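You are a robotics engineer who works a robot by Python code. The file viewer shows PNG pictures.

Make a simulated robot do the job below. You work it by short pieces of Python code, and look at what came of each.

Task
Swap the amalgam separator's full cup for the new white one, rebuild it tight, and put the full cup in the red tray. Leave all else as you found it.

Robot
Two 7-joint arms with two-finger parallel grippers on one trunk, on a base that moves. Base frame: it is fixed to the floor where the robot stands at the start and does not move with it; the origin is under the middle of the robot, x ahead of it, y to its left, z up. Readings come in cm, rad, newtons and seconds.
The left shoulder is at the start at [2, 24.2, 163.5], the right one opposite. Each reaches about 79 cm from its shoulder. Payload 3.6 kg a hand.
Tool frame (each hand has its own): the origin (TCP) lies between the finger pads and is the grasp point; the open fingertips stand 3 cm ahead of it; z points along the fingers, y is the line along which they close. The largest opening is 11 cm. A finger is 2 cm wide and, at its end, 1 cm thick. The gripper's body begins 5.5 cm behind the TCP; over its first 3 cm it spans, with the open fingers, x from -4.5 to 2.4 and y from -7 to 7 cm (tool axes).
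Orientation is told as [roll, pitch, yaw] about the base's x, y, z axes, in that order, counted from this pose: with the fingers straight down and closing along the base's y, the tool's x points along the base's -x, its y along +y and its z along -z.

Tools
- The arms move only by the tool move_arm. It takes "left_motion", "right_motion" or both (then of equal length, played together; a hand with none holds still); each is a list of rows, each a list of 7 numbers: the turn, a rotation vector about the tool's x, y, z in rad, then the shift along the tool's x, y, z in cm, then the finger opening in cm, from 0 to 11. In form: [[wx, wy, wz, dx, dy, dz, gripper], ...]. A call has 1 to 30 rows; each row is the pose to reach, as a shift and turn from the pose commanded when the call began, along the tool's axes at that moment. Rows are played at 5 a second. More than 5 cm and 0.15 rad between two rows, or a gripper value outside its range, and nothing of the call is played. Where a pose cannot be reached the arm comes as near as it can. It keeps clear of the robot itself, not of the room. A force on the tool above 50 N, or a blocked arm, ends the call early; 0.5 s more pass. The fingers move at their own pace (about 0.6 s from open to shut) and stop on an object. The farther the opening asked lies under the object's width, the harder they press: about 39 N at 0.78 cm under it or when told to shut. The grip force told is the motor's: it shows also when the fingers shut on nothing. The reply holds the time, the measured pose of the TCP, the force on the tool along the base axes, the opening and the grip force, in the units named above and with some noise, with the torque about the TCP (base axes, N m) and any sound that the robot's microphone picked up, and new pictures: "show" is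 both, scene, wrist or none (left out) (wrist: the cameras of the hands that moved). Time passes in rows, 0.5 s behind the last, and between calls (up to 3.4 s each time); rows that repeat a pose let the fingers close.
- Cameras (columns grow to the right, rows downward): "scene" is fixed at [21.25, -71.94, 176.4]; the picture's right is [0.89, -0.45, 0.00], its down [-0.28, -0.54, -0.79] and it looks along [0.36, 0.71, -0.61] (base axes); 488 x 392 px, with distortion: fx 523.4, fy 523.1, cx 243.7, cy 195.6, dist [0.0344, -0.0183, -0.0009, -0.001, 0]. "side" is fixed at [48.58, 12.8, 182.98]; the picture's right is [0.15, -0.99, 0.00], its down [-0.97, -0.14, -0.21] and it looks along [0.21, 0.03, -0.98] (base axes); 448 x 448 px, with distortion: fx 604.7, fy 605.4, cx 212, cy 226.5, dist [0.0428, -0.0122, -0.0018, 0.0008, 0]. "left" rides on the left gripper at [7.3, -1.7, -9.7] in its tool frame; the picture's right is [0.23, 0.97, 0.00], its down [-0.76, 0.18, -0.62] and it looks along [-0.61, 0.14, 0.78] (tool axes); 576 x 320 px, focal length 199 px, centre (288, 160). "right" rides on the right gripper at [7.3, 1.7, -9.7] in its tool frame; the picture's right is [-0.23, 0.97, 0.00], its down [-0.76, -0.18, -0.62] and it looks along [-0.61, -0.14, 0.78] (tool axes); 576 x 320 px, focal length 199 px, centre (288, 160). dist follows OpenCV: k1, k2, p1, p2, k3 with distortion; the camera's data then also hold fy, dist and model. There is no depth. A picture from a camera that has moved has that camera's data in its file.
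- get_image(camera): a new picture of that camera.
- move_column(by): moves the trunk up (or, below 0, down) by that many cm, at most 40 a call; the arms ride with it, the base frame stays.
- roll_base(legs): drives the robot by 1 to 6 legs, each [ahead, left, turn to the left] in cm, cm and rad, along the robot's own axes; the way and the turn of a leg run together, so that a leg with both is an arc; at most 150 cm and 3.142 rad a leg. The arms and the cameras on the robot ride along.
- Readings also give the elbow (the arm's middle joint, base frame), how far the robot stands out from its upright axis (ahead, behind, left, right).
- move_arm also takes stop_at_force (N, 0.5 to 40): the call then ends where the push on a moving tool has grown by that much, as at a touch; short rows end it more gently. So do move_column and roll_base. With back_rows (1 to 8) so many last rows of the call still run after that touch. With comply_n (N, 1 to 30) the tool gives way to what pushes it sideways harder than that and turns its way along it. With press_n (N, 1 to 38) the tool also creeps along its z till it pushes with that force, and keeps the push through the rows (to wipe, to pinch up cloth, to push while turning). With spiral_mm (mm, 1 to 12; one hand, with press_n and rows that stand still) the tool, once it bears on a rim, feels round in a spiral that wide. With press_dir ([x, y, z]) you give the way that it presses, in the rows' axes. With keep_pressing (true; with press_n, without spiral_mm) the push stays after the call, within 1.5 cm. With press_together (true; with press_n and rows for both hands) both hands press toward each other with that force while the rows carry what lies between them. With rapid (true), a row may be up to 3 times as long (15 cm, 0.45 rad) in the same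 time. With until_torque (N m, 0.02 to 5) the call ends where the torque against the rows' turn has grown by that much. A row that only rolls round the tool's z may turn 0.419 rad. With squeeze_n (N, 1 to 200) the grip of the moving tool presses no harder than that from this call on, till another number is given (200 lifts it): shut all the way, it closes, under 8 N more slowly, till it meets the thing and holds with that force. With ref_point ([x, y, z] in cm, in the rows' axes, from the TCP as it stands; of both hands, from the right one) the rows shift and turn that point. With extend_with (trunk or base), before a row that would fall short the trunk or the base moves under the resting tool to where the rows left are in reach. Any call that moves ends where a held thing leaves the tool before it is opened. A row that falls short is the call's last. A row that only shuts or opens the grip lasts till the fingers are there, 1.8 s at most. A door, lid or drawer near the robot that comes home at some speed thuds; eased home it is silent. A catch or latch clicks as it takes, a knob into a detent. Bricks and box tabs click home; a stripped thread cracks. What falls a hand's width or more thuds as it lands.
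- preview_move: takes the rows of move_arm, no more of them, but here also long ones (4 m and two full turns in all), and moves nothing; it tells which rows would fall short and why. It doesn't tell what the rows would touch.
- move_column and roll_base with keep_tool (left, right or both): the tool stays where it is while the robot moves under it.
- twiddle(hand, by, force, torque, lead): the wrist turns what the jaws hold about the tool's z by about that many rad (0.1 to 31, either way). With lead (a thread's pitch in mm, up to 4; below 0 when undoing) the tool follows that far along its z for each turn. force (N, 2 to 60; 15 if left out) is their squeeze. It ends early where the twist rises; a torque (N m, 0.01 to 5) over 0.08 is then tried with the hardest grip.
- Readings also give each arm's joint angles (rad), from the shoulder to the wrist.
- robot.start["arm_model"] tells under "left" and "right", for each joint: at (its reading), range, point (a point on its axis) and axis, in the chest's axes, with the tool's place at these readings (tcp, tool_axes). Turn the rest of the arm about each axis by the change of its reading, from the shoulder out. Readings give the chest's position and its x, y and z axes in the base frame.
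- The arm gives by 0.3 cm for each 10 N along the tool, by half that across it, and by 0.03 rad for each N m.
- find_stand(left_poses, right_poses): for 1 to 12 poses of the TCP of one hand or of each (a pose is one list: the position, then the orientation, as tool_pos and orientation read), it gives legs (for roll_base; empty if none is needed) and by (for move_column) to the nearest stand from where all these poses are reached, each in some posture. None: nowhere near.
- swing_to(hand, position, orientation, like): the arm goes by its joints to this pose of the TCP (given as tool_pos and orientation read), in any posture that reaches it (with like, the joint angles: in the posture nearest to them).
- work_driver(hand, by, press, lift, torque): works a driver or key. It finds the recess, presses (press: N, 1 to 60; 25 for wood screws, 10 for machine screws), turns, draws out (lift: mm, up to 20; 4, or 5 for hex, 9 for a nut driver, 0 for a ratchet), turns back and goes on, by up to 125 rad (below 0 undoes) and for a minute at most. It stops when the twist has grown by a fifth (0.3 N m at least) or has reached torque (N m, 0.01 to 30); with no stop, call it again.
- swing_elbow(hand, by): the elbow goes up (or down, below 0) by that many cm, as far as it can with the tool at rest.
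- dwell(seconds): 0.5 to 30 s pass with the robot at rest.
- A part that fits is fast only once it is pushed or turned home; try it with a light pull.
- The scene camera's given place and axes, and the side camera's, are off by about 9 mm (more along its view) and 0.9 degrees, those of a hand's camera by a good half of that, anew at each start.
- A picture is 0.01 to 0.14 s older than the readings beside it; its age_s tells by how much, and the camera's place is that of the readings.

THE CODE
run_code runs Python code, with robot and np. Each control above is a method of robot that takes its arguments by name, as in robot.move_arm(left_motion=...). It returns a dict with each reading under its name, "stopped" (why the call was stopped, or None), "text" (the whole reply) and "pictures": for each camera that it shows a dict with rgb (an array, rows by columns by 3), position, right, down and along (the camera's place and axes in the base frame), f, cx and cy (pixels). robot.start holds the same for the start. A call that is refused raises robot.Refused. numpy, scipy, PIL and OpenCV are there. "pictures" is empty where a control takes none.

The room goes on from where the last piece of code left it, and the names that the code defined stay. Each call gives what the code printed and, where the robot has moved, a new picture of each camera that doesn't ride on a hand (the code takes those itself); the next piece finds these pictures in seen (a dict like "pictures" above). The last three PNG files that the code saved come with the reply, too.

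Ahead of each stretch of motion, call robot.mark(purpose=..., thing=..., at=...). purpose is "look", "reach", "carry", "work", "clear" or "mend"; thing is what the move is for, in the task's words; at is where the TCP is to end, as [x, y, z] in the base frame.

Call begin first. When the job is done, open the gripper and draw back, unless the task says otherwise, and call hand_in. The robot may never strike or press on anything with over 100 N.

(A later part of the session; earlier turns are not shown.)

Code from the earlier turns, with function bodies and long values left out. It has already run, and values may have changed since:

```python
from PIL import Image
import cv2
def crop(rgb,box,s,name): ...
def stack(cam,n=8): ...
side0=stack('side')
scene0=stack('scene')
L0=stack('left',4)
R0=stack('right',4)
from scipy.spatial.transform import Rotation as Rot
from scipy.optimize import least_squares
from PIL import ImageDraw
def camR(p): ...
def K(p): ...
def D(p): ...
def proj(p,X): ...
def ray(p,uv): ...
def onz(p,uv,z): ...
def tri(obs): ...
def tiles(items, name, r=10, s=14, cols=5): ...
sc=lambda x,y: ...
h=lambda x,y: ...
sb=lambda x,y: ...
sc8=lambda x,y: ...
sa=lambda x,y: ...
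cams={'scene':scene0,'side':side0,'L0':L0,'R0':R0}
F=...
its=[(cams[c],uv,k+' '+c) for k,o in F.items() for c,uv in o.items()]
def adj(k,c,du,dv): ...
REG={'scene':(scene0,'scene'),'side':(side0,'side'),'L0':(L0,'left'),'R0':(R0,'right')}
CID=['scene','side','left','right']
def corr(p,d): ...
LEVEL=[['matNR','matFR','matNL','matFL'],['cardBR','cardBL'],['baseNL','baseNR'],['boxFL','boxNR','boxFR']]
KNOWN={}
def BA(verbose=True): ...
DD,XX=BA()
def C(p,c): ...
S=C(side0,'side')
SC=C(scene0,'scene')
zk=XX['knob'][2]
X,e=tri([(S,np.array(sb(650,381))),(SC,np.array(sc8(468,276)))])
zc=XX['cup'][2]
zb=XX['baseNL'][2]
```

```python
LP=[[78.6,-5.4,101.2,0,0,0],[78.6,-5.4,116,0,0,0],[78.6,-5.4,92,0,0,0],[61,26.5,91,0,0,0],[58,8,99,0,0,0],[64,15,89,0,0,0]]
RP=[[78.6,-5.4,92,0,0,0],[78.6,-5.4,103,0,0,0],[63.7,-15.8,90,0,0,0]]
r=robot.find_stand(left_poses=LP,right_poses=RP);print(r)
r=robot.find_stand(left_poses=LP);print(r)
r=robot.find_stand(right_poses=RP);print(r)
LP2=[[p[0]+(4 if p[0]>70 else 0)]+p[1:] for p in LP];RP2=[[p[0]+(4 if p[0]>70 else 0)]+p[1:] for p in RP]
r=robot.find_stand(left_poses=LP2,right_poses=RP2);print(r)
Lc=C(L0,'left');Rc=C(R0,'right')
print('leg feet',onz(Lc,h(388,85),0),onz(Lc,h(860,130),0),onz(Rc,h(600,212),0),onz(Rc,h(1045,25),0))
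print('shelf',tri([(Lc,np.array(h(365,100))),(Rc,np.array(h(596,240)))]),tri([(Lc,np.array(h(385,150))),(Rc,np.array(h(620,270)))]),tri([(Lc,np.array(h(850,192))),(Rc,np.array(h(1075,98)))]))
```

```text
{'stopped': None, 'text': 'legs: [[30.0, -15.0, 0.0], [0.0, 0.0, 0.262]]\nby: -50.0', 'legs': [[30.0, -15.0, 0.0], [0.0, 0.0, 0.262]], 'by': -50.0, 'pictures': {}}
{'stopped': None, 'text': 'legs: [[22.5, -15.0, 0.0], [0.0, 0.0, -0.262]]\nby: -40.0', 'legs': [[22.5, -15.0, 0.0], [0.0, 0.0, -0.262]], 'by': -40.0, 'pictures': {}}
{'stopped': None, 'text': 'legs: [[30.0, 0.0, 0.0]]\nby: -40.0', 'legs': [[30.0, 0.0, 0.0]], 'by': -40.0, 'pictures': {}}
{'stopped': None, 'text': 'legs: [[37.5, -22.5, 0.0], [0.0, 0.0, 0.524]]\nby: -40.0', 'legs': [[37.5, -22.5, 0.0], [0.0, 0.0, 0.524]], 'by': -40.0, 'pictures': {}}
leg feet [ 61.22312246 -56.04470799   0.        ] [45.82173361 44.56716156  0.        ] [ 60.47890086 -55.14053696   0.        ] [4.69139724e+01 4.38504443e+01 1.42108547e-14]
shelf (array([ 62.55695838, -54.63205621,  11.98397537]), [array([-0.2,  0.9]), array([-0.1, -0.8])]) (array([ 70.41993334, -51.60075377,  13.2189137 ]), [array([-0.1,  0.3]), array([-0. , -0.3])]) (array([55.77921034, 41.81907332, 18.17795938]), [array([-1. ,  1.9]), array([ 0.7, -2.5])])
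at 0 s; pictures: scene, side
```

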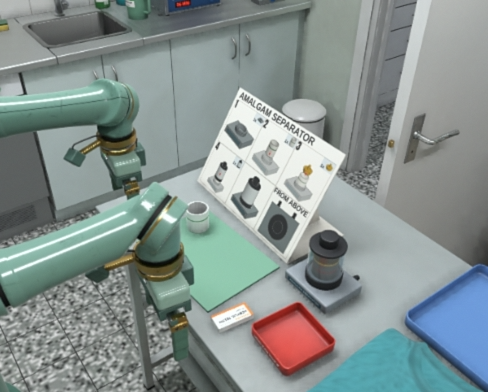

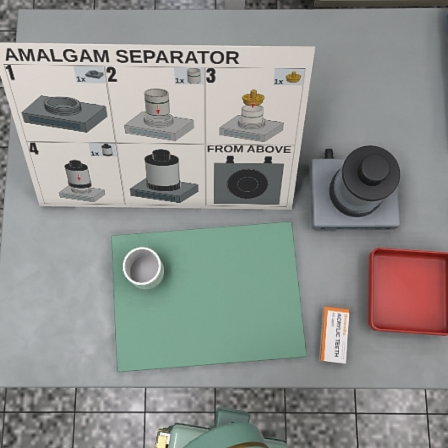

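```python
AM=robot.start['arm_model']
RD=np.diag([-1.,1,-1])
def Rof(o): return Rot.from_euler('xyz',o).as_matrix()@RD
def fk(hand,q):
    m=AM[hand];R=np.eye(3);t=np.zeros(3);pts=[]
    for i in range(7):
        a=np.array(m['axis'][i]);a=a/np.linalg.norm(a);p=np.array(m['point'][i]);pts.append(R@p+t)
        Ri=cv2.Rodrigues(a*(q[i]-m['at'][i]))[0]
        t=t+R@(p-Ri@p);R=R@Ri
    return R@np.array(m['tcp'])+t,R@np.array(m['tool_axes']).T,np.array(pts)
def ik(hand,pos,Rt,chest,head,q0=None):
    m=AM[hand];Rc_=Rot.from_euler('z',head).as_matrix()
    p=Rc_.T@(np.array(pos)-chest);Rr=Rc_.T@Rt
    q0=np.array(m['at'] if q0 is None else q0);lo,hi=np.array(m['range']).T
    def res(q):
        a,b,_=fk(hand,q);return np.r_[a-p,30*cv2.Rodrigues(b@Rr.T)[0].ravel(),0.15*(q-q0)]
    s=least_squares(res,np.clip(q0,lo+.06,hi-.06),bounds=(lo+.05,hi-.05),max_nfev=60)
    return s.x,np.linalg.norm(s.fun[:6]),(fk(hand,s.x)[2]@Rc_.T+chest)
for chest,head in [((26,-5,130),0),((28,-8,130),0),((28,-6,133),0.0),((25,-8,126),0.0),((28,-12,130),0.14)]:
    print(chest,head)
    for hand,PP in(('left',LP),('right',RP)):
        for p in PP:
            q,e,pts=ik(hand,p[:3],Rof(p[3:]),np.array(chest),head)
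            print('  ',hand,p[:3],round(e,2),q.round(2),'elb',pts[3].round(0),'d',np.linalg.norm(pts[5]-pts[1]).round(1))
```

```text
(26, -5, 130) 0
   left [78.6, -5.4, 101.2] 0.0 [ 0.95 -0.35 -0.31  0.84  0.92 -2.32  1.33] elb [ 53.   8. 115.] d 57.1
   left [78.6, -5.4, 116] 0.01 [ 1.32 -0.17 -0.75  0.91  1.92 -2.7   1.93] elb [ 58.  12. 125.] d 56.5
   left [78.6, -5.4, 92] 0.01 [ 0.94 -0.35 -0.34  0.54  0.67 -1.84  1.06] elb [ 53.   8. 115.] d 59.4
   left [61, 26.5, 91] 0.0 [ 0.18 -0.17  0.38  1.92  0.92 -2.71  0.7 ] elb [ 36.  15. 100.] d 39.3
   left [58, 8, 99] 4.62 [-0.   -0.35 -0.19  2.13  0.83 -2.81  1.21] elb [ 31.   8. 101.] d 34.2
   left [64, 15, 89] 0.0 [ 0.17 -0.2   0.05  1.77  0.77 -2.51  0.9 ] elb [ 36.  13. 100.] d 42.5
   right [78.6, -5.4, 92] 0.01 [ 0.91 -0.35 -0.28  0.6   0.61 -1.88  1.05] elb [ 53. -18. 114.] d 59.1
   right [78.6, -5.4, 103] 0.0 [ 0.95 -0.35 -0.28  0.91  0.97 -2.44  1.39] elb [ 53. -18. 115.] d 56.5
   right [63.7, -15.8, 90] 0.0 [ 0.17 -0.35 -0.1   1.72  0.62 -2.48  1.02] elb [ 36. -18. 102.] d 43.6
(28, -8, 130) 0
   left [78.6, -5.4, 101.2] 0.0 [ 0.8  -0.35 -0.22  1.11  0.96 -2.57  1.41] elb [ 53.   5. 112.] d 54.1
   left [78.6, -5.4, 116] 0.0 [ 1.38  0.06 -1.04  1.16  2.18 -2.54  1.98] elb [ 61.  16. 126.] d 53.4
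   left [78.6, -5.4, 92] 0.0 [ 0.74 -0.32 -0.24  0.91  0.64 -2.1   1.1 ] elb [ 52.   6. 110.] d 56.5
   left [61, 26.5, 91] 0.0 [ 0.16 -0.14  0.46  1.96  0.97 -2.75  0.65] elb [ 38.  13. 100.] d 38.4
   left [58, 8, 99] 4.74 [-0.08 -0.35 -0.13  2.24  0.81 -2.81  1.1 ] elb [ 31.   5. 101.] d 31.6
   left [64, 15, 89] 0.0 [ 0.12 -0.19  0.12  1.86  0.81 -2.55  0.85] elb [ 37.  11. 100.] d 40.6
   right [78.6, -5.4, 92] 0.01 [ 0.88 -0.35 -0.46  0.66  0.77 -1.92  1.18] elb [ 54. -20. 114.] d 58.7
   right [78.6, -5.4, 103] 0.0 [ 0.93 -0.35 -0.42  0.94  1.11 -2.47  1.54] elb [ 55. -20. 115.] d 56.1
   right [63.7, -15.8, 90] 0.0 [ 0.12 -0.35 -0.22  1.75  0.65 -2.5   1.13] elb [ 36. -21. 101.] d 43.0
(28, -6, 133) 0.0
   left [78.6, -5.4, 101.2] 0.0 [ 0.8  -0.35 -0.28  0.99  0.85 -2.36  1.31] elb [ 53.   7. 115.] d 55.6
   left [78.6, -5.4, 116] 0.01 [ 1.26 -0.04 -0.92  1.11  2.01 -2.59  1.97] elb [ 60.  15. 125.] d 54.1
   left [78.6, -5.4, 92] 0.0 [ 0.79 -0.34 -0.3   0.7   0.59 -1.88  1.05] elb [ 53.   7. 115.] d 58.4
   left [61, 26.5, 91] 0.0 [ 0.04  0.03  0.24  1.91  1.05 -2.55  0.79] elb [ 34.  20. 102.] d 39.5
   left [58, 8, 99] 2.5 [-0.07 -0.35 -0.16  2.16  0.83 -2.81  1.17] elb [ 31.   7. 104.] d 33.5
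   left [64, 15, 89] 0.0 [ 0.09 -0.09 -0.02  1.78  0.8  -2.38  0.9 ] elb [ 36.  15. 102.] d 42.4
   right [78.6, -5.4, 92] 0.01 [ 0.83 -0.35 -0.34  0.63  0.6  -1.83  1.06] elb [ 53. -19. 116.] d 58.9
   right [78.6, -5.4, 103] 0.0 [ 0.85 -0.35 -0.33  0.98  0.94 -2.41  1.4 ] elb [ 54. -19. 116.] d 55.7
   right [63.7, -15.8, 90] 0.0 [ 0.09 -0.35 -0.13  1.71  0.51 -2.32  0.93] elb [ 35. -19. 104.] d 43.9
(25, -8, 126) 0.0
   left [78.6, -5.4, 101.2] 0.0 [ 0.98 -0.35 -0.18  0.93  0.98 -2.54  1.4 ] elb [ 53.   5. 112.] d 56.3
   left [78.6, -5.4, 116] 0.01 [ 1.46 -0.06 -0.9   0.89  2.13 -2.66  1.9 ] elb [ 58.  12. 124.] d 56.7
   left [78.6, -5.4, 92] 0.0 [ 0.9  -0.33 -0.2   0.75  0.67 -2.1   1.1 ] elb [ 52.   5. 110.] d 57.9
   left [61, 26.5, 91] 0.0 [ 0.4  -0.3   0.62  1.93  0.73 -2.81  0.47] elb [41.  9. 99.] d 39.0
   left [58, 8, 99] 7.52 [ 0.04 -0.35 -0.11  2.18  0.81 -2.81  1.11] elb [31.  5. 97.] d 32.9
   left [64, 15, 89] 0.0 [ 0.28 -0.32  0.24  1.83  0.73 -2.69  0.8 ] elb [38.  7. 98.] d 41.2
   right [78.6, -5.4, 92] 0.04 [ 1.13 -0.35 -0.68  0.38  1.04 -1.8   1.13] elb [ 54. -20. 116.] d 60.0
   right [78.6, -5.4, 103] 0.0 [ 1.15 -0.35 -0.44  0.71  1.16 -2.36  1.46] elb [ 54. -20. 117.] d 58.3
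   right [63.7, -15.8, 90] 0.0 [ 0.26 -0.35 -0.2   1.72  0.89 -2.76  1.36] elb [ 37. -21.  99.] d 43.7
(28, -12, 130) 0.14
   left [78.6, -5.4, 101.2] 0.0 [ 0.88 -0.35 -0.33  0.97  0.98 -2.44  1.28] elb [ 52.   4. 114.] d 55.8
   left [78.6, -5.4, 116] 0.01 [ 1.35 -0.08 -0.93  1.03  2.07 -2.62  1.85] elb [ 57.  12. 125.] d 55.2
   left [78.6, -5.4, 92] 0.0 [ 0.83 -0.35 -0.32  0.73  0.66 -1.98  0.98] elb [ 51.   4. 113.] d 58.1
   left [61, 26.5, 91] 0.0 [ 0.24 -0.    0.3   1.78  1.06 -2.69  0.67] elb [ 37.  14. 100.] d 42.3
   left [58, 8, 99] 4.64 [ 0.02 -0.35 -0.1   2.14  0.83 -2.81  0.98] elb [ 32.   2. 101.] d 34.0
   left [64, 15, 89] 0.0 [ 0.22 -0.12  0.03  1.72  0.87 -2.52  0.81] elb [ 37.  10. 100.] d 43.5
   right [78.6, -5.4, 92] 0.0 [ 0.8  -0.35 -0.26  0.78  0.62 -2.01  1.24] elb [ 54. -21. 112.] d 57.7
   right [78.6, -5.4, 103] 0.0 [ 0.88 -0.35 -0.29  1.03  1.05 -2.57  1.64] elb [ 56. -21. 114.] d 55.1
   right [63.7, -15.8, 90] 0.0 [ 0.08 -0.35 -0.2   1.8   0.65 -2.51  1.25] elb [ 37. -24. 101.] d 42.0
at 0 s; pictures: none, as the robot has not moved
```

```python
import itertools,time
def ikm(hand,pos,Rt,chest,head,q0=None):
    m=AM[hand];Rc_=Rot.from_euler('z',head).as_matrix()
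    p=Rc_.T@(np.array(pos)-chest);Rr=Rc_.T@Rt
    q0=np.array(m['at'] if q0 is None else q0);lo,hi=np.array(m['range']).T.copy()
    lo=lo+np.array([.1,.1,.1,.55,.1,.15,.1]);hi=hi-.1
    def res(q):
        a,b,_=fk(hand,q);return np.r_[a-p,30*cv2.Rodrigues(b@Rr.T)[0].ravel(),0.1*(q-q0)]
    s=least_squares(res,np.clip(q0,lo+.01,hi-.01),bounds=(lo,hi),max_nfev=30,xtol=1e-3,ftol=1e-3)
    return s.x,np.linalg.norm(s.fun[:6])
LP=[[78.6,-5.4,111.5,0,0,0],[78.6,-5.4,93,0,0,0],[61,26.5,91,0,0,0],[63,9,99,0,0,0],[70,2,110,0,0,0]]
RP=[[78.6,-5.4,92.5,0,-0.25,0],[63.7,-15.8,90,0,-0.25,0]]
t=time.time();out=[]
for x,y,hd,z in itertools.product([25,28],[-18,-12,-6],[0,0.14],[132,136,140]):
    es=[ikm(hand,p[:3],Rof(p[3:]),np.array([x,y,z]),hd)[1] for hand,PP in(('left',LP),('right',RP)) for p in PP]
    out.append((round(sum(es),1),x,y,hd,z,round(x*.99+y*.1425,1),np.round(es,1)))
    if time.time()-t>50:break
for o in sorted(out,key=lambda o:o[0])[:20]:print(o)
print(len(out))
```

```text
(np.float64(1.0), 28, -6, 0, 136, 26.9, array([0., 0., 0., 1., 0., 0., 0.]))
(np.float64(1.3), 28, -12, 0.14, 136, 26.0, array([0. , 0.7, 0. , 0.5, 0. , 0. , 0. ]))
(np.float64(1.5), 28, -6, 0, 140, 26.9, array([0. , 1.5, 0. , 0. , 0. , 0. , 0. ]))
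(np.float64(2.2), 28, -12, 0.14, 140, 26.0, array([0. , 2.2, 0. , 0. , 0. , 0. , 0. ]))
(np.float64(2.6), 25, -6, 0, 136, 23.9, array([0. , 2.2, 0. , 0.4, 0. , 0. , 0. ]))
(np.float64(3.0), 25, -12, 0.14, 136, 23.0, array([0. , 3. , 0. , 0.1, 0. , 0. , 0. ]))
(np.float64(3.0), 28, -6, 0.14, 136, 26.9, array([0. , 2.5, 0. , 0.6, 0. , 0. , 0. ]))
(np.float64(3.5), 28, -12, 0.14, 132, 26.0, array([0. , 0. , 0. , 3.5, 0. , 0. , 0. ]))
(np.float64(3.9), 28, -6, 0.14, 140, 26.9, array([0. , 3.9, 0. , 0. , 0. , 0. , 0. ]))
(np.float64(4.0), 28, -6, 0, 132, 26.9, array([0., 0., 0., 4., 0., 0., 0.]))
(np.float64(4.3), 25, -6, 0, 132, 23.9, array([0. , 0.9, 0. , 3.4, 0. , 0. , 0. ]))
(np.float64(4.5), 25, -12, 0.14, 132, 23.0, array([0. , 1.7, 0. , 2.7, 0. , 0. , 0. ]))
(np.float64(4.7), 28, -6, 0.14, 132, 26.9, array([0. , 1.2, 0. , 3.5, 0. , 0. , 0. ]))
(np.float64(4.9), 25, -6, 0, 140, 23.9, array([0. , 3.6, 0. , 0. , 0. , 1.3, 0. ]))
(np.float64(5.5), 25, -6, 0.14, 136, 23.9, array([0.8, 4.7, 0. , 0. , 0. , 0. , 0. ]))
(np.float64(5.9), 25, -12, 0.14, 140, 23.0, array([0. , 4.4, 0. , 0. , 0.2, 1.2, 0. ]))
(np.float64(6.1), 28, -12, 0, 140, 26.0, array([0. , 0. , 0. , 0. , 4.4, 1.7, 0. ]))
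(np.float64(6.7), 28, -18, 0.14, 140, 25.2, array([0. , 1. , 0. , 0. , 3.4, 2.3, 0. ]))
(np.float64(6.9), 25, -6, 0.14, 132, 23.9, array([0.6, 3.4, 0. , 2.8, 0. , 0. , 0. ]))
(np.float64(7.2), 28, -18, 0.14, 136, 25.2, array([0. , 0. , 0. , 0.3, 6.2, 0.7, 0. ]))
36
at 0 s; pictures: none, as the robot has not moved
```

```python
def over(p,box,s,name,pts=(),curves=(),gain=1,gamma=1):
    a=(255*np.clip((p['rgb']/255.)**gamma*gain,0,1)).astype(np.uint8)
    im=Image.fromarray(a).crop(box);im=im.resize((int(im.width*s),int(im.height*s)),Image.BICUBIC);d=ImageDraw.Draw(im)
    for X in pts:
        u,v=(proj(p,X)[0]-box[:2])*s;d.ellipse([u-2,v-2,u+2,v+2],fill='magenta');d.text((u+4,v),str(np.round(X,1)),fill='red')
    for c in curves:
        for u,v in (proj(p,c)-box[:2])*s: d.ellipse([u-1,v-1,u+1,v+1],fill='magenta')
    im.save(name);return im
def circ(x,y,z,r,n=48):
    a=np.linspace(0,2*np.pi,n,endpoint=False);return np.c_[x+r*np.cos(a),y+r*np.sin(a),z+0*a]
over(SC,(0,230,170,392),6,'a.png',pts=[[x,y,z] for x in(8,14,20) for y,z in((0,86),(10,86),(0,100))])
for lp in ([[84,20,93,0,0,0]],[[90,20,93,0,0,0]],[[96,20,93,0,0,0]],[[104,20,93,0,0,0]]):
    print(lp,robot.find_stand(left_poses=lp)['text'])
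```

```text
[[84, 20, 93, 0, 0, 0]] legs: [[30.0, 0.0, 0.0]]
by: -50.0
[[90, 20, 93, 0, 0, 0]] legs: [[30.0, 0.0, 0.0], [0.0, 0.0, -0.262]]
by: -50.0
[[96, 20, 93, 0, 0, 0]] legs: [[30.0, 0.0, 0.0], [0.0, 0.0, -0.524]]
by: -50.0
[[104, 20, 93, 0, 0, 0]] legs: [[30.0, 7.5, 0.0], [0.0, 0.0, -1.047]]
by: -50.0
at 0 s; pictures: scene, side, a.png
```

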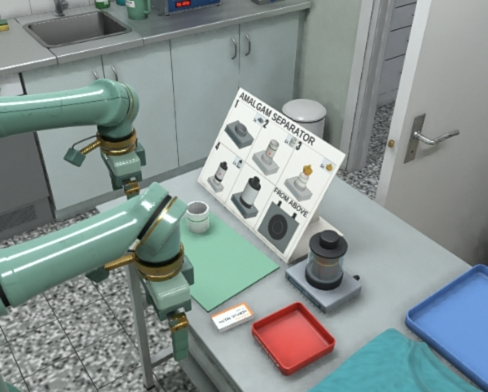

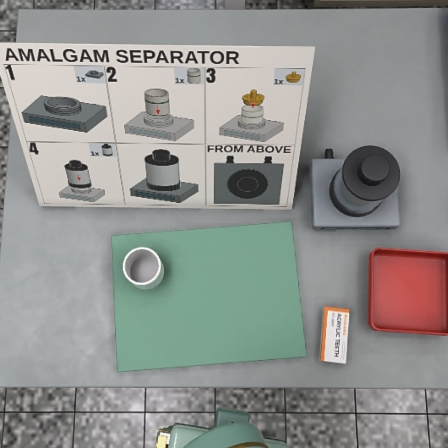

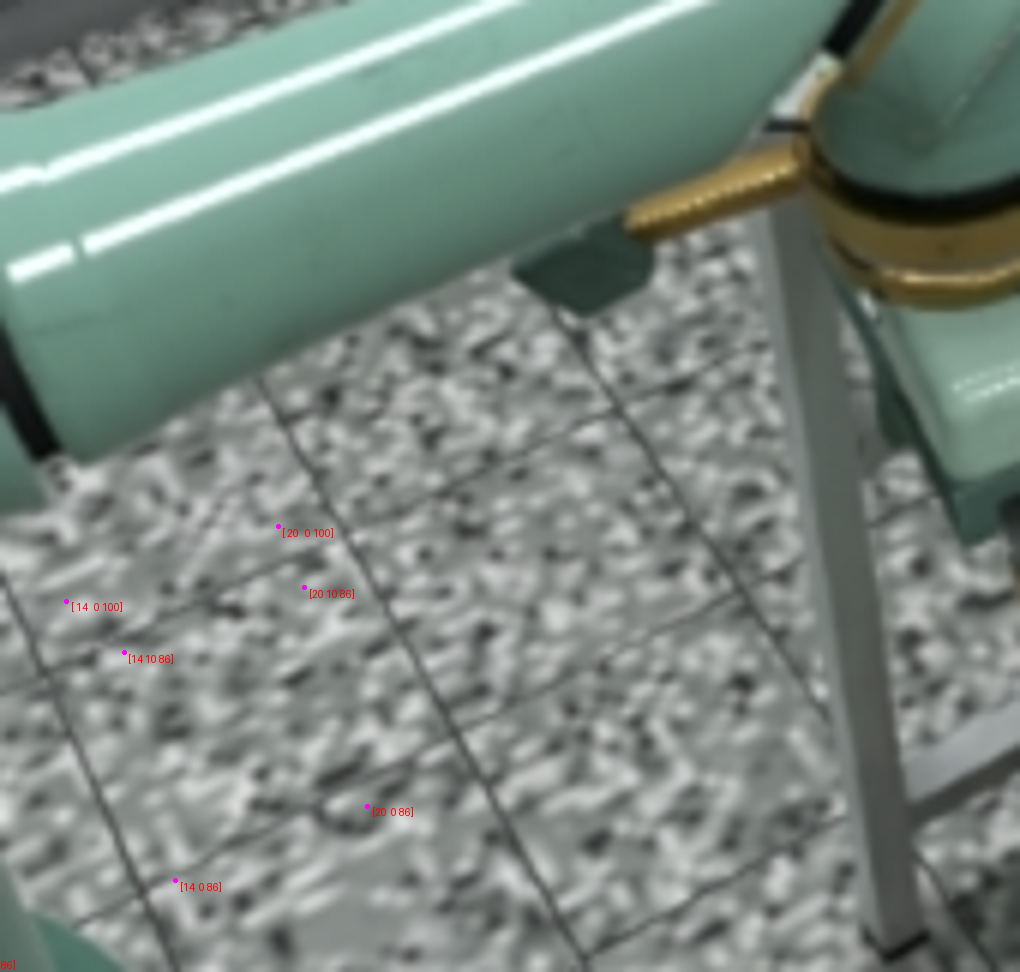

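```python
def show(r,hands=('left','right')):
    print('t',r['clock'],'stopped:',r['stopped'])
    for hd in hands:
        print(' ',hd,r[hd+'_tool_pos'],r[hd+'_orientation'],'F',r[hd+'_wrist_force'],'M',r[hd+'_moment'],'w',r[hd+'_gripper_width'],'g',r[hd+'_grip_force'],'q',r[hd+'_joint angles'],'elb',r[hd+'_elbow'])
    for l in r['text'].split('\n'):
        if not l.startswith(('left_','right_','clock','trunk','robot x','stands','chest')): print('  >',l)
robot.mark(purpose='reach',thing='amalgam separator housing',at=[78.6,-5.4,101.4])
r=robot.roll_base(legs=[[28,-5.75,0]]);print(r['text'])
```

```text
clock: 4.1
left_tool_pos: [67.64, 5.4, 114.12]
left_orientation: [0.0, 0.002, 0.001]
left_wrist_force: [-0.5, 0.0, -0.4]
left_moment: [-0.01, 0.03, -0.01]
left_gripper_width: 11.01
left_grip_force: 0.1
left_joint angles: [0.258, -0.047, -0.37, 1.382, 0.719, -2.011, 1.042]
left_elbow: [40.54, 16.16, 134.05]
right_tool_pos: [64.24, -25.59, 112.7]
right_orientation: [0.0, 0.001, 0.002]
right_wrist_force: [0.5, -0.6, 0.1]
right_moment: [-0.01, 0.02, 0.03]
right_gripper_width: 11.02
right_grip_force: 0.0
right_joint angles: [0.077, -0.056, -0.08, 1.56, 0.62, -2.014, 0.75]
right_elbow: [35.48, -28.5, 132.86]
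trunk travel left (down, up): [-74.8, 1.5]
robot x, y, heading: [28.13, -5.75, 0.001]
stands out: [45.5, 32.0, 29.7, 29.9]
chest position: [28.07, -5.88, 163.48]
chest axes: [[1.0, 0.0014, -0.0005], [-0.0014, 1.0, 0.0005], [0.0005, -0.0005, 1.0]]
at 4 s; pictures: scene, side
```

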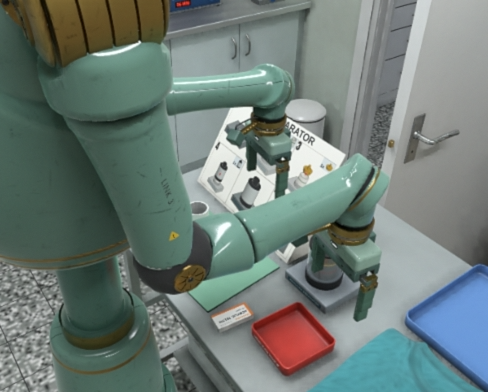

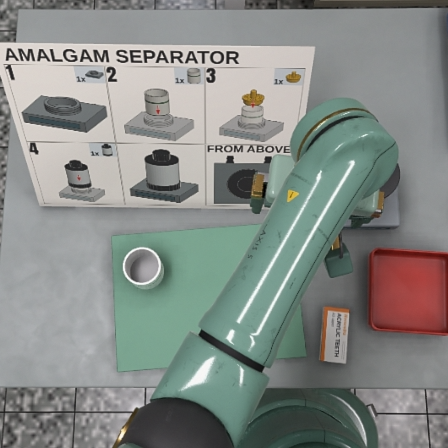

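```python
L1=stack('left',4);R1=stack('right',4)
crop(L1['rgb'],(0,0,576,320),2.5,'a.png');crop(R1['rgb'],(0,0,576,320),2.5,'b.png')
its=[]
for nm,p,c in(('L1',L1,'left'),('R1',R1,'right')):
    for k,X in XX.items():
        uv=proj(C(p,c),X)[0]
        if 5<uv[0]<571 and 5<uv[1]<315: its.append((p,uv,k+' '+nm));print(len(its)-1,k,nm,uv.round(1))
tiles(its,'c.png',r=10,s=12,cols=6)
```

```text
0 matFR L1 [275.4  84.3]
1 matFL L1 [432.6  86.6]
2 cardTR L1 [256.6 269.8]
3 cardBR L1 [273.4  94.7]
4 cardBL L1 [474.6 116.2]
5 baseNL L1 [255.7  79. ]
6 baseNR L1 [175.5  71.8]
7 knob L1 [194.9 144.3]
8 cup L1 [440.   55.1]
9 matFR R1 [466.3  67.7]
10 cardBR R1 [462.1  79.6]
11 baseNL R1 [452.7  71.7]
12 baseNR R1 [368.5 101.7]
13 knob R1 [454.  156.7]
at 4 s; pictures: a.png, b.png, c.png
```

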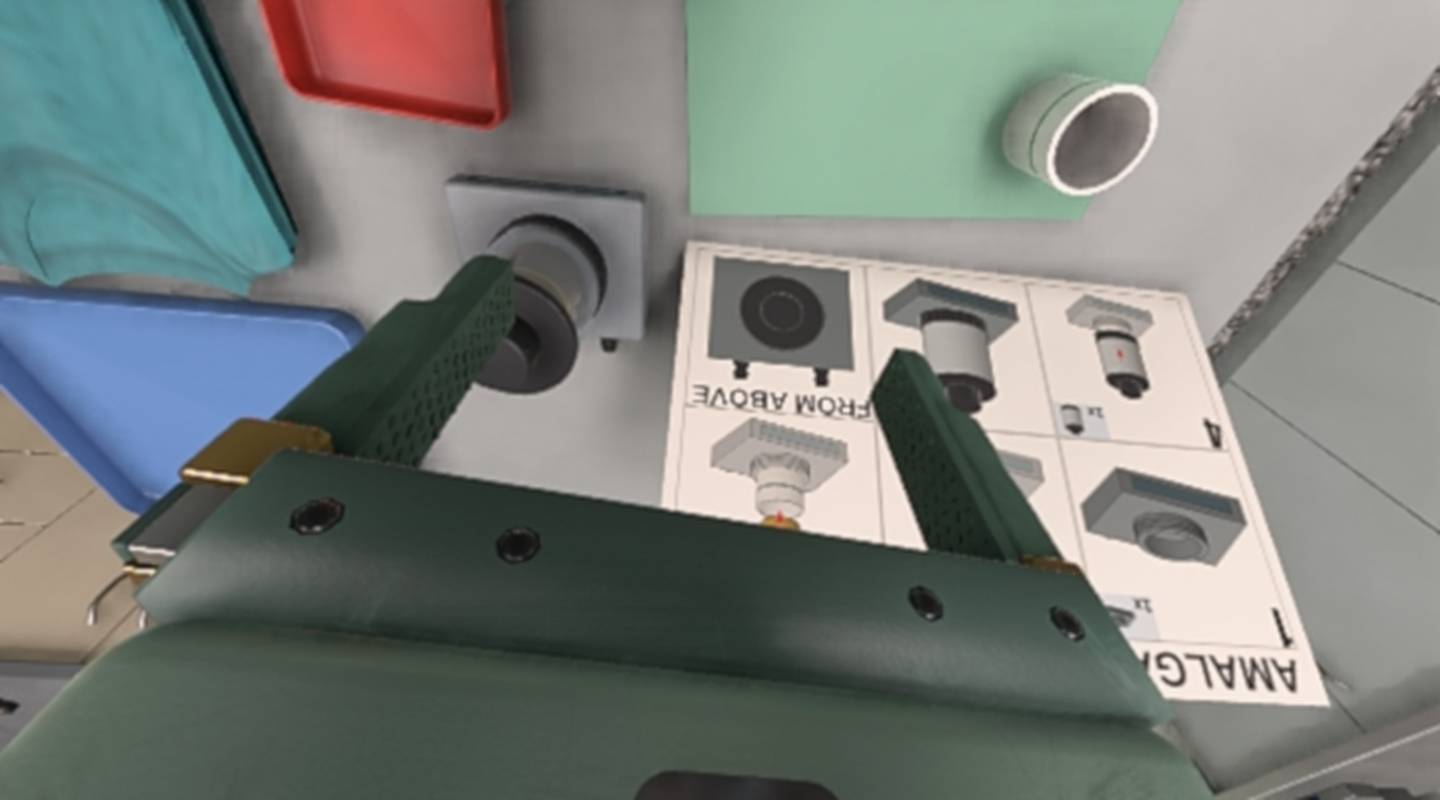

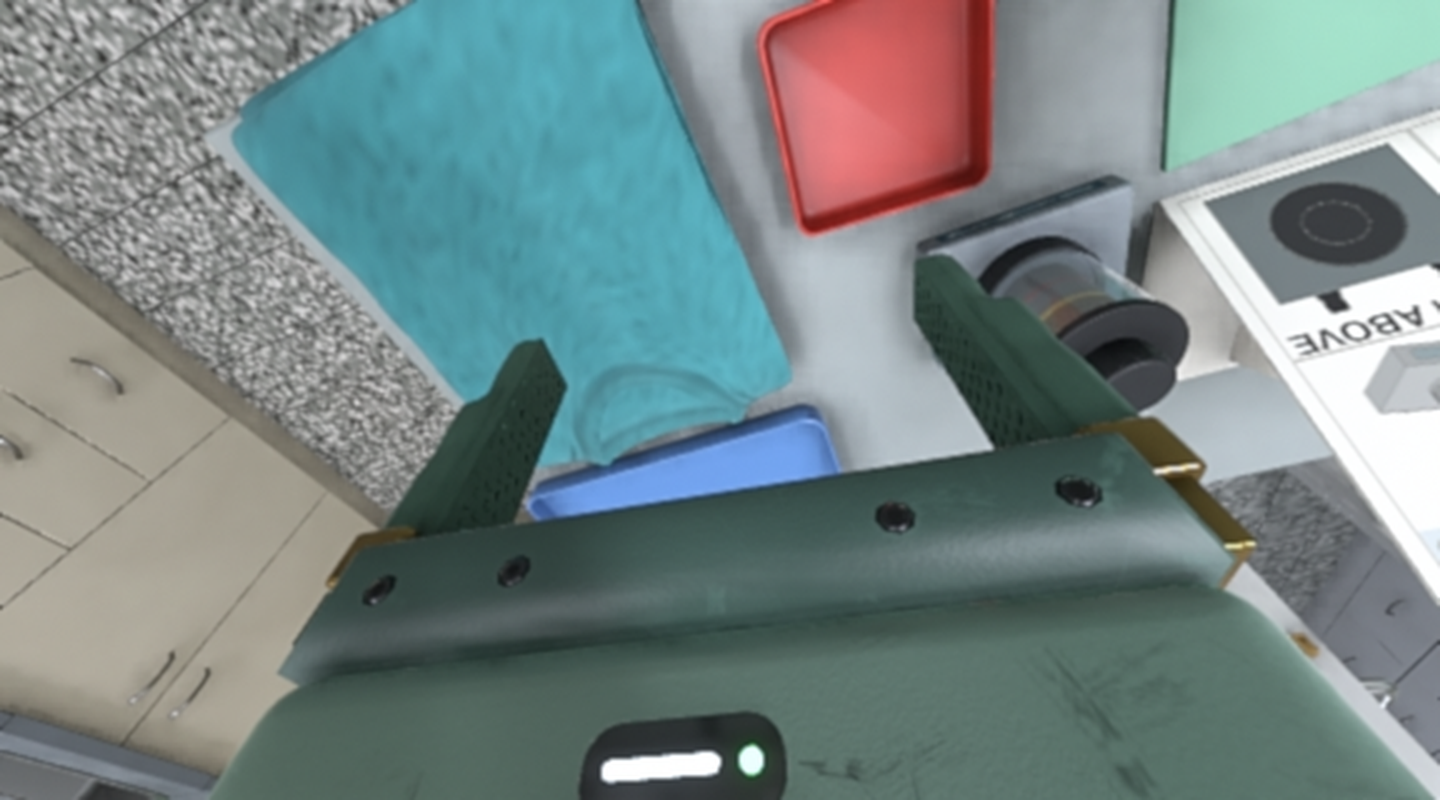

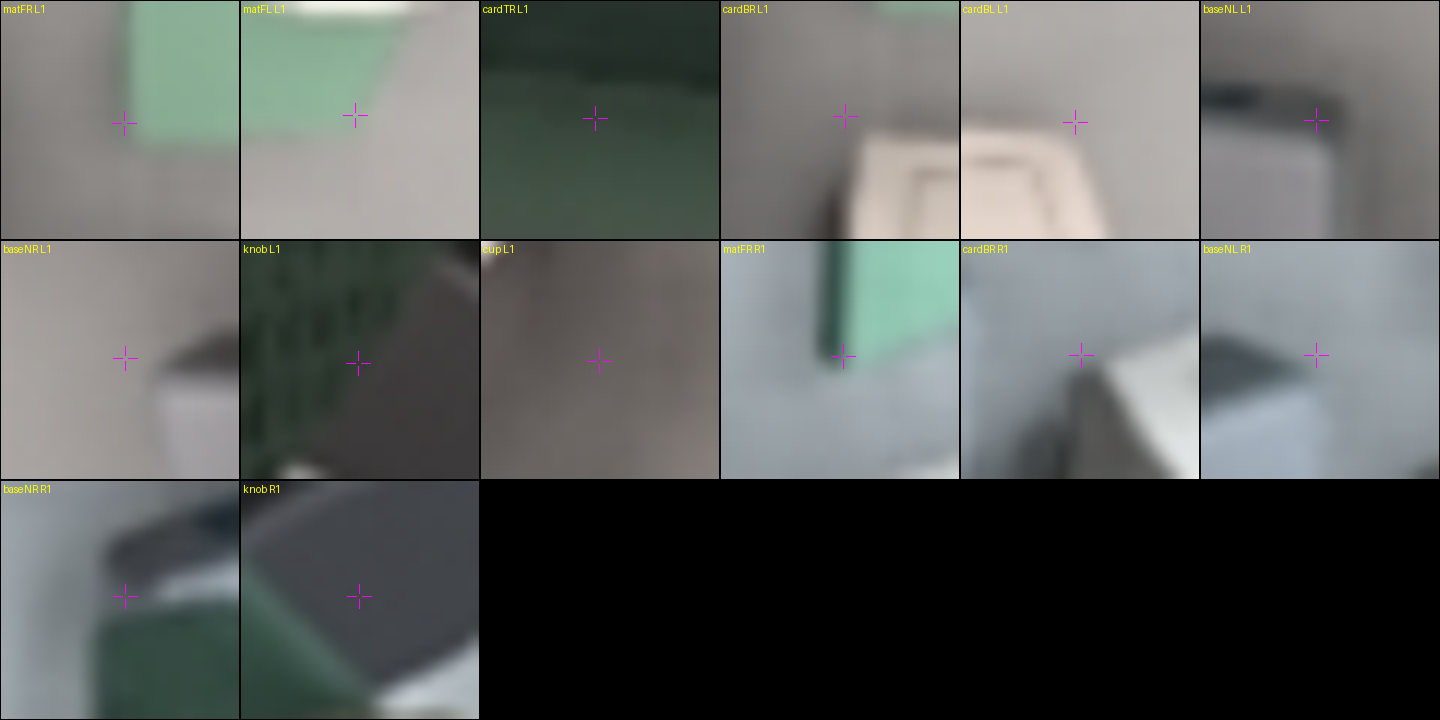

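```python
REG['L1']=(L1,'left');REG['R1']=(R1,'right')
for k,c,uv in [('matFR','L1',(276.0,86.0)),('matFL','L1',(432.2,88.0)),('cardBR','L1',(274.8,96.3)),('cardBL','L1',(474.3,117.5)),('baseNL','L1',(257.0,80.7)),('baseNR','L1',(178.0,73.2)),('cup','L1',h(1102.5,139.5)),('matFR','R1',(466.5,68.8)),('cardBR','R1',(463.6,80.3)),('baseNL','R1',(452.5,73.7))]:
    F[k][c]=uv
F['baseFL']={'side':sb(175,273),'L1':h(644,339)};LEVEL[2].append('baseFL')
F['cardTL']={'scene':sc(403,78),'L1':h(1330,706)};LEVEL.append(['cardTR','cardTL'])
F['logo']={'side':sa(1114,648),'scene':sc(574.5,706),'L1':h(782,313),'R1':h(1338,223)}
F['fing']={'scene':(181.6,359)};KNOWN['fing']=(np.array([36.09,-26.17,109.78]),0.15)
DD,XX=BA()
S=C(side0,'side');SC=C(scene0,'scene')
CMD={hd:[np.array(r[hd+'_tool_pos'],float),Rof(r[hd+'_orientation']),11.0] for hd in('left','right')}
def sync(r,hd): CMD[hd][0]=np.array(r[hd+'_tool_pos'],float);CMD[hd][1]=Rof(r[hd+'_orientation'])
def torows(hd,poses):
    p0,R0_,_=CMD[hd]
    return [[float(v) for v in np.r_[Rot.from_matrix(R0_.T@R).as_rotvec(),R0_.T@(np.array(p)-p0),g]] for p,R,g in poses]
def path(hd,wps,step=3.5,astep=0.13,smooth=True,start=None):
    # wps: list of (pos, orientation|None, grip|None); corners are rounded, ends eased
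    p,R,g=start or CMD[hd];R00=R;K_=[np.r_[p,0,0,0,g]];T=[0]
    for w in wps:
        p2=np.array(w[0],float);R2=R if w[1] is None else Rof(w[1]);g2=g if w[2] is None else w[2]
        st=w[3] if len(w)>3 else step
        T.append(T[-1]+max(np.linalg.norm(p2-p)/st,Rot.from_matrix(R.T@R2).magnitude()/astep,0.01))
        K_.append(np.r_[p2,Rot.from_matrix(R00.T@R2).as_rotvec(),g2]);p,R,g=p2,R2,g2
    K_=np.array(K_);w_=0.6 if smooth else 0
    n=int(np.ceil(T[-1]+2*w_));ts=np.linspace(-w_,T[-1]+w_,n+1)[1:]
    out=[]
    for t in ts:
        v=np.array([np.interp(t+np.linspace(-w_,w_,9),T,K_[:,j]).mean() for j in range(7)])
        out.append((v[:3],R00@Rot.from_rotvec(v[3:6]).as_matrix(),float(np.clip(v[6],0,11))))
    return out
def play(left=None,right=None,preview=False,**kw):
    P_={k:v for k,v in(('left',left),('right',right)) if v}
    n=max(len(v) for v in P_.values());P_={k:v+[v[-1]]*(n-len(v)) for k,v in P_.items()}
    args={k+'_motion':torows(k,v) for k,v in P_.items()}
    if preview:
        r=robot.preview_move(**args);print(n,'rows:',r['text']);return r
    r=robot.move_arm(**args,**kw)
    for k,v in P_.items():
        CMD[k]=[np.array(v[-1][0]),v[-1][1],v[-1][2]]
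        if r['stopped'] or any(a in kw for a in('press_n','comply_n')): sync(r,k)
    show(r,tuple(P_));return r
```

```text
cost 22.169769472809126 70 max 2.2077994601710755
scene [ 0.006  0.015 -0.01   0.204  0.122  0.487]
side [ 0.007 -0.012 -0.005 -0.29  -0.008 -0.344]
left [ 0.003  0.01  -0.011  0.078 -0.098  0.098]
right [ 0.     0.001  0.002 -0.205 -0.063 -0.341]
matNR [51.49 -0.46 85.33] [0.19 0.2  0.25]
matFR [72.84  4.55 85.33] [0.19 0.21 0.25]
matNL [44.62 28.53 85.33] [0.21 0.23 0.25]
matFL [65.97 33.66 85.33] [0.21 0.25 0.25]
cardTR [ 89.83   6.77 111.5 ] [0.21 0.21 0.27]
cardBR [74.9   4.66 85.25] [0.2  0.21 0.27]
cardBL [69.12 46.55 85.25] [0.23 0.29 0.27]
baseNL [72.2   0.98 87.28] [0.19 0.2  0.25]
baseNR [ 74.32 -12.56  87.27] [0.19 0.2  0.25]
knob [ 78.8   -4.96 100.42] [0.2  0.2  0.27]
cup [60.82 26.8  91.63] [0.2  0.21 0.25]
boxFL [59.68 -2.23 86.11] [0.19 0.2  0.24]
boxNR [51.3  -6.62 86.11] [0.19 0.2  0.24]
boxFR [59.87 -6.27 86.11] [0.19 0.2  0.24]
baseFL [83.44  2.77 87.28] [0.21 0.22 0.26]
cardTL [ 83.85  48.3  111.5 ] [0.34 0.56 0.27]
logo [76.69 12.68 90.24] [0.2  0.21 0.25]
fing [ 36.16 -26.16 109.8 ] [0.13 0.13 0.14]
at 4 s; pictures: none, as the robot has not moved
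```

```python
MOUNT={}
for hd,p in(('left',L1),('right',R1)):
    p0,R0_,_=CMD[hd];MOUNT[hd]=(R0_.T@(p['position']-p0),camR(p)@R0_)
def vcam(hd,pos,o):
    R=Rof(o);M=MOUNT[hd][1]@R.T
    return C(dict(position=np.array(pos)+R@MOUNT[hd][0],right=M[0],down=M[1],along=M[2],f=198.7,cx=288.,cy=160.),hd)
for pos,o in [([68,-22,100],[0,-.25,.45]),([67,-20,100],[0,-.25,.6]),([68,-21,100],[0,-.25,.7]),([67,-20,101],[0,-.2,.7])]:
    v=vcam('right',pos,o);print(pos,o,proj(v,[[78.8,-5,87.3],[78.8,-5,94],[78.8,-5,100]]).round().tolist(),ikm('right',pos,Rof(o),np.array([28.1,-5.9,137]),0))
print(ikm('right',[78.8,-5,92.5],Rof([0,-.2,.7]),np.array([28.1,-5.9,137]),0))
print(ikm('right',[63.8,-15.5,90],Rof([0,-.2,.7]),np.array([28.1,-5.9,137]),0))
pl=path('left',[([72,1,108.5],[0,0,-1.3],8)]);pr=path('right',[([67,-20.5,100],[0,-.2,.7],11)],astep=.075)
play(left=pl,right=pr,preview=True);
```

```text
[68, -22, 100] [0, -0.25, 0.45] [[372.0, 147.0], [387.0, 182.0], [404.0, 224.0]] (array([ 0.14523594, -0.09273651, -0.12452192,  1.93123239,  0.87889125,
       -2.34781014,  0.55381092]), np.float64(0.0021081439945544356))
[67, -20, 100] [0, -0.25, 0.6] [[341.0, 156.0], [351.0, 191.0], [363.0, 232.0]] (array([ 0.13324729, -0.0819595 , -0.18011999,  1.94495065,  0.93455547,
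       -2.36930741,  0.48995326]), np.float64(0.00047864411494669785))
[68, -21, 100] [0, -0.25, 0.7] [[339.0, 158.0], [348.0, 193.0], [359.0, 233.0]] (array([ 0.16909234, -0.05773318, -0.14975842,  1.90690893,  0.99728068,
       -2.37895399,  0.38962188]), np.float64(0.0004129778212831721))
[67, -20, 101] [0, -0.2, 0.7] [[331.0, 162.0], [339.0, 195.0], [348.0, 235.0]] (array([ 0.178429  , -0.09365018, -0.17673713,  1.93020539,  1.05788161,
       -2.54097433,  0.52076083]), np.float64(0.0007364626332973348))
(array([ 0.70153778, -0.20006128, -0.59460852,  0.824367  ,  0.72985732,
       -1.57261616,  0.32929441]), np.float64(0.0023141414333617215))
(array([ 0.04230496, -0.01571575, -0.37520288,  1.71730761,  0.68162624,
       -1.91386158,  0.29915492]), np.float64(0.00015425539555530656))
12 rows: every row is in reach
at 4 s; pictures: scene, side
```

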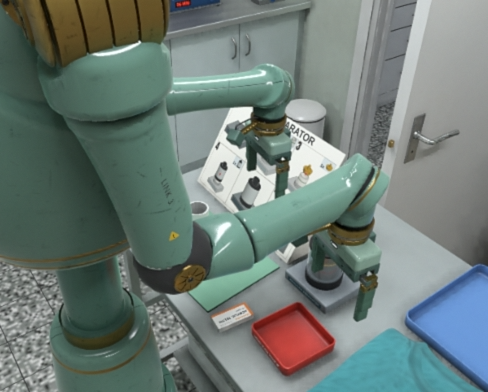

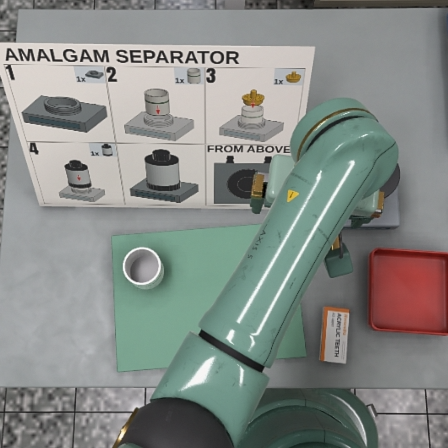

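```python
robot.mark(purpose='reach',thing='amalgam separator housing',at=[78.8,-5.0,101.3])
RW=([67,-22,105],[0,-.25,.65],11)
pl=path('left',[([72,0.5,108.5],[0,0,-1.3],8)]);pr=path('right',[RW],astep=.068)
r=play(left=pl,right=pr)
r=robot.move_column(by=-26.5,keep_tool='both');print(r['text'])
L2=stack('left',4);R2=stack('right',4)
crop(L2['rgb'],(0,0,576,320),2.5,'a.png');crop(R2['rgb'],(0,0,576,320),2.5,'b.png')
```

```text
t 6.9 stopped: None
  left [71.84, 0.48, 108.48] [0.001, 0.002, -1.303] F [0.2, -0.3, 0.2] M [-0.05, -0.02, 0.01] w 8.08 g 0.0 q [0.595, -0.072, -0.771, 0.745, 0.808, -1.497, -0.288] elb [49.02, 14.09, 139.01]
  right [66.86, -21.95, 105.07] [-0.003, -0.254, 0.65] F [-0.1, 0.7, -0.5] M [0.02, -0.01, 0.02] w 11.02 g 0.0 q [0.145, 0.147, -0.405, 1.246, 0.635, -1.279, 0.016] elb [37.13, -33.38, 133.44]
  > left joints allow a turn about the tool's z of: [2.793, -2.443]
  > right joints allow a turn about the tool's z of: [1.047, -4.189]
clock: 10.8
left_tool_pos: [71.82, 0.47, 108.65]
left_orientation: [0.002, -0.002, -1.303]
left_wrist_force: [0.1, 0.2, -0.7]
left_moment: [0.02, 0.0, -0.02]
left_gripper_width: 8.08
left_grip_force: 0.0
left_joint angles: [0.649, 0.017, -0.621, 1.576, 1.71, -2.866, 0.717]
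left_elbow: [51.04, 17.21, 116.45]
right_tool_pos: [66.77, -21.85, 105.13]
right_orientation: [-0.003, -0.254, 0.648]
right_wrist_force: [0.4, 0.0, 0.4]
right_moment: [-0.03, -0.01, 0.04]
right_gripper_width: 11.02
right_grip_force: 0.1
right_joint angles: [0.161, -0.002, -0.173, 2.032, 1.136, -2.512, 0.586]
right_elbow: [37.91, -29.63, 109.84]
right hand out of reach, approached as far as the arm can: row 1
trunk travel left (down, up): [-51.6, 24.7]
robot x, y, heading: [28.1, -5.76, 0.001]
stands out: [49.9, 32.0, 30.7, 29.5]
chest position: [28.84, -5.92, 140.29]
chest axes: [[0.9997, 0.0014, -0.0231], [-0.0014, 1.0, 0.0], [0.0231, 0.0, 0.9997]]
at 11 s; pictures: scene, side, a.png, b.png
```

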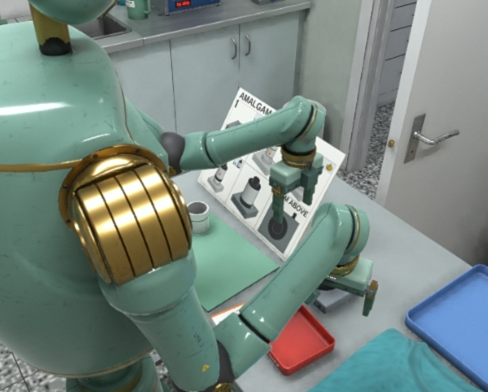

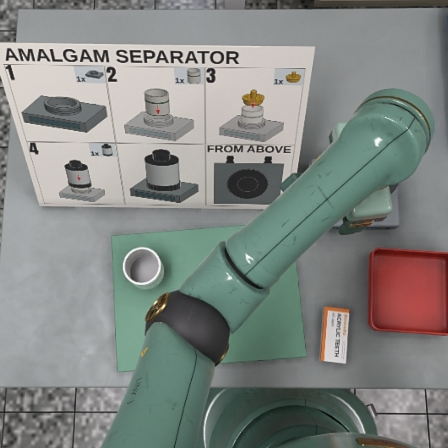

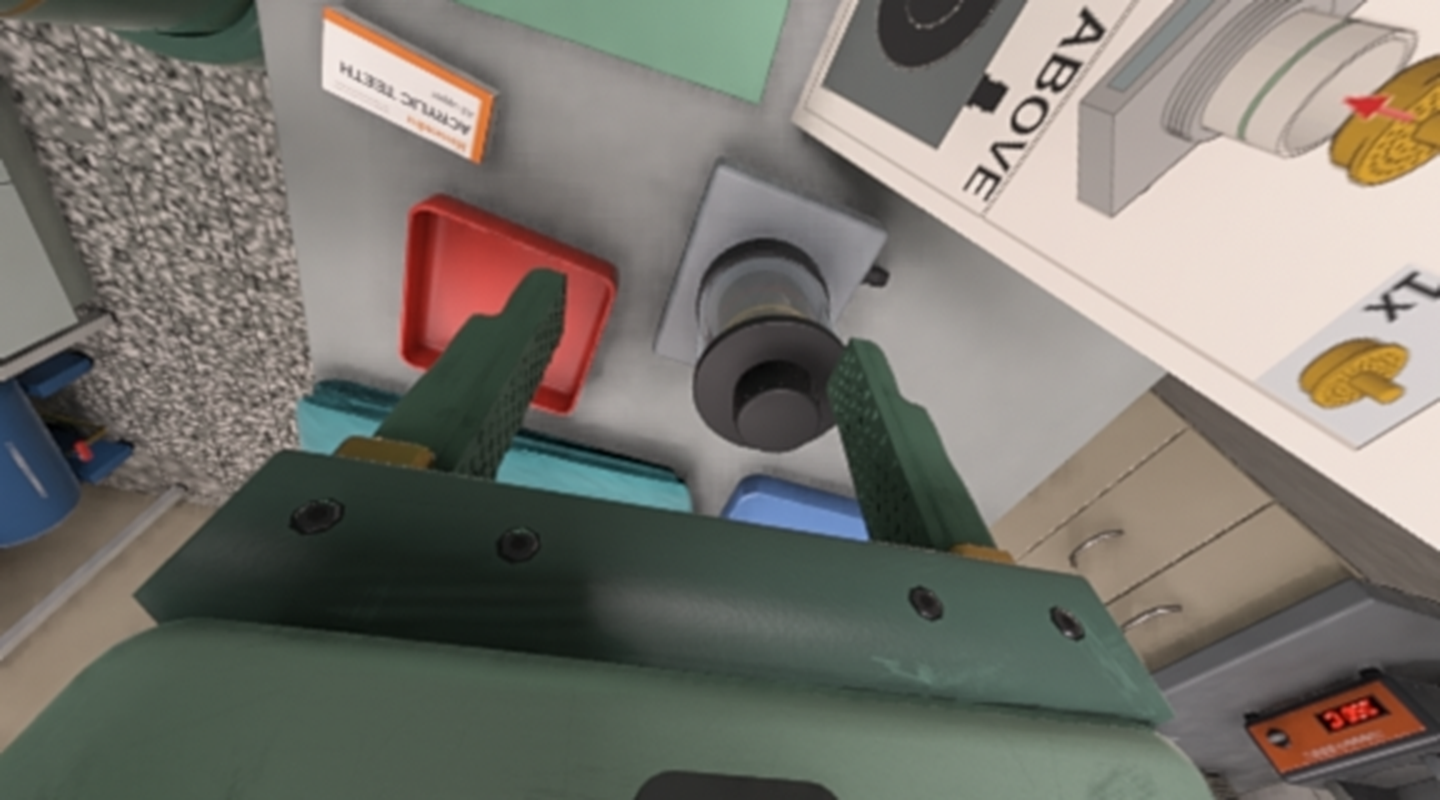

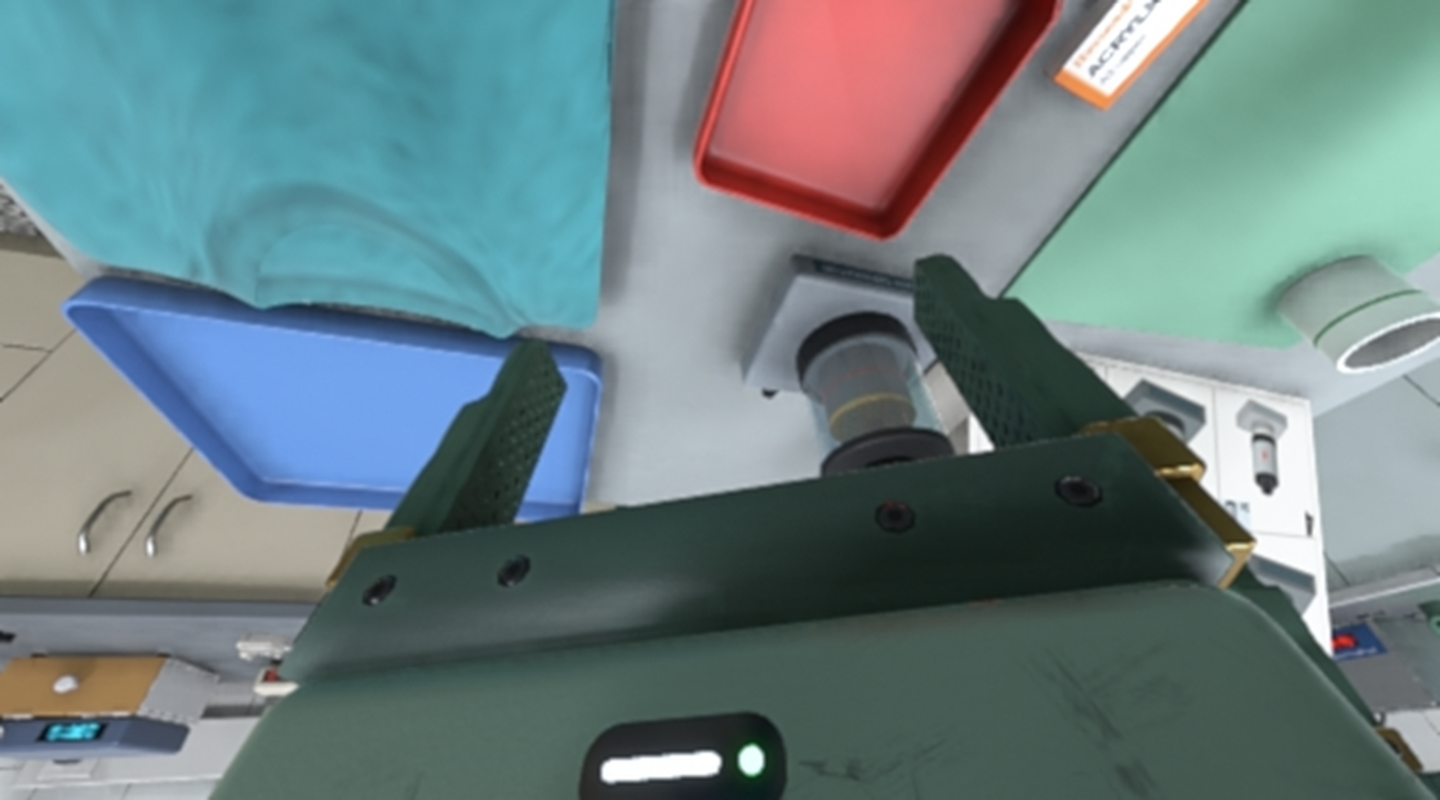

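```python
def now(hd=None,n=4):
    rs=[robot.get_image(camera='side') for i in range(n)];o={}
    for k in rs[0]:
        if k.startswith(('left_','right_')): 
            try:o[k]=np.mean([q[k] for q in rs],axis=0)
            except: pass
    for s_ in('left','right'): o[s_+'_orientation']=Rot.from_euler('xyz',[q[s_+'_orientation'] for q in rs]).mean().as_euler('xyz')
    return o
m=now();print(m)
for hd in('left','right'):sync(m,hd)
REG['L2']=(L2,'left');REG['R2']=(R2,'right')
new=[('matFR','L2',h(759,103)),('cardBR','L2',h(793,121)),('baseNL','L2',h(719,163)),('baseNR','L2',h(655,352)),('baseFL','L2',h(888,235)),('knob','L2',h(778,419)),('boxFL','L2',h(495,97)),('boxFR','L2',h(482,164)),('boxNR','L2',h(321,84)),('logo','L2',h(936,5)),
('baseNR','R2',h(797,272)),('boxFL','R2',h(1106,109)),('boxFR','R2',h(1054,80)),('cardBL','R2',h(1310,401))]
new=[n for n in new if n[0]!='logo']
tiles([(REG[c][0],uv,k+c) for k,c,uv in new],'a.png',r=8,s=14,cols=6)
for k,c,uv in new:F[k][c]=uv
DD,XX=BA()
kx,ky,kz=XX['knob']
over(C(L2,'left'),(250,55,370,195),8,'b.png',curves=[circ(kx,ky,kz,1.97),circ(kx,ky,kz-2.55,4.17)],gamma=.7)
over(C(R2,'right'),(290,95,400,200),9,'c.png',curves=[circ(kx,ky,kz-2.9,4.17),circ(kx,ky,87.4,4.3),circ(kx,ky,93.5,2.9)],gamma=.7)
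```

```text
Traceback (most recent call last):
  File "code14", line 10, in <module>
    m=now();print(m)
  File "code14", line 8, in now
    for s_ in('left','right'): o[s_+'_orientation']=Rot.from_euler('xyz',[q[s_+'_orientation'] for q in rs]).mean().as_euler('xyz')
                                                                          ~^^^^^^^^^^^^^^^^^^^
KeyError: 'left_orientation'
at 11 s; pictures: none, as the robot has not moved
```

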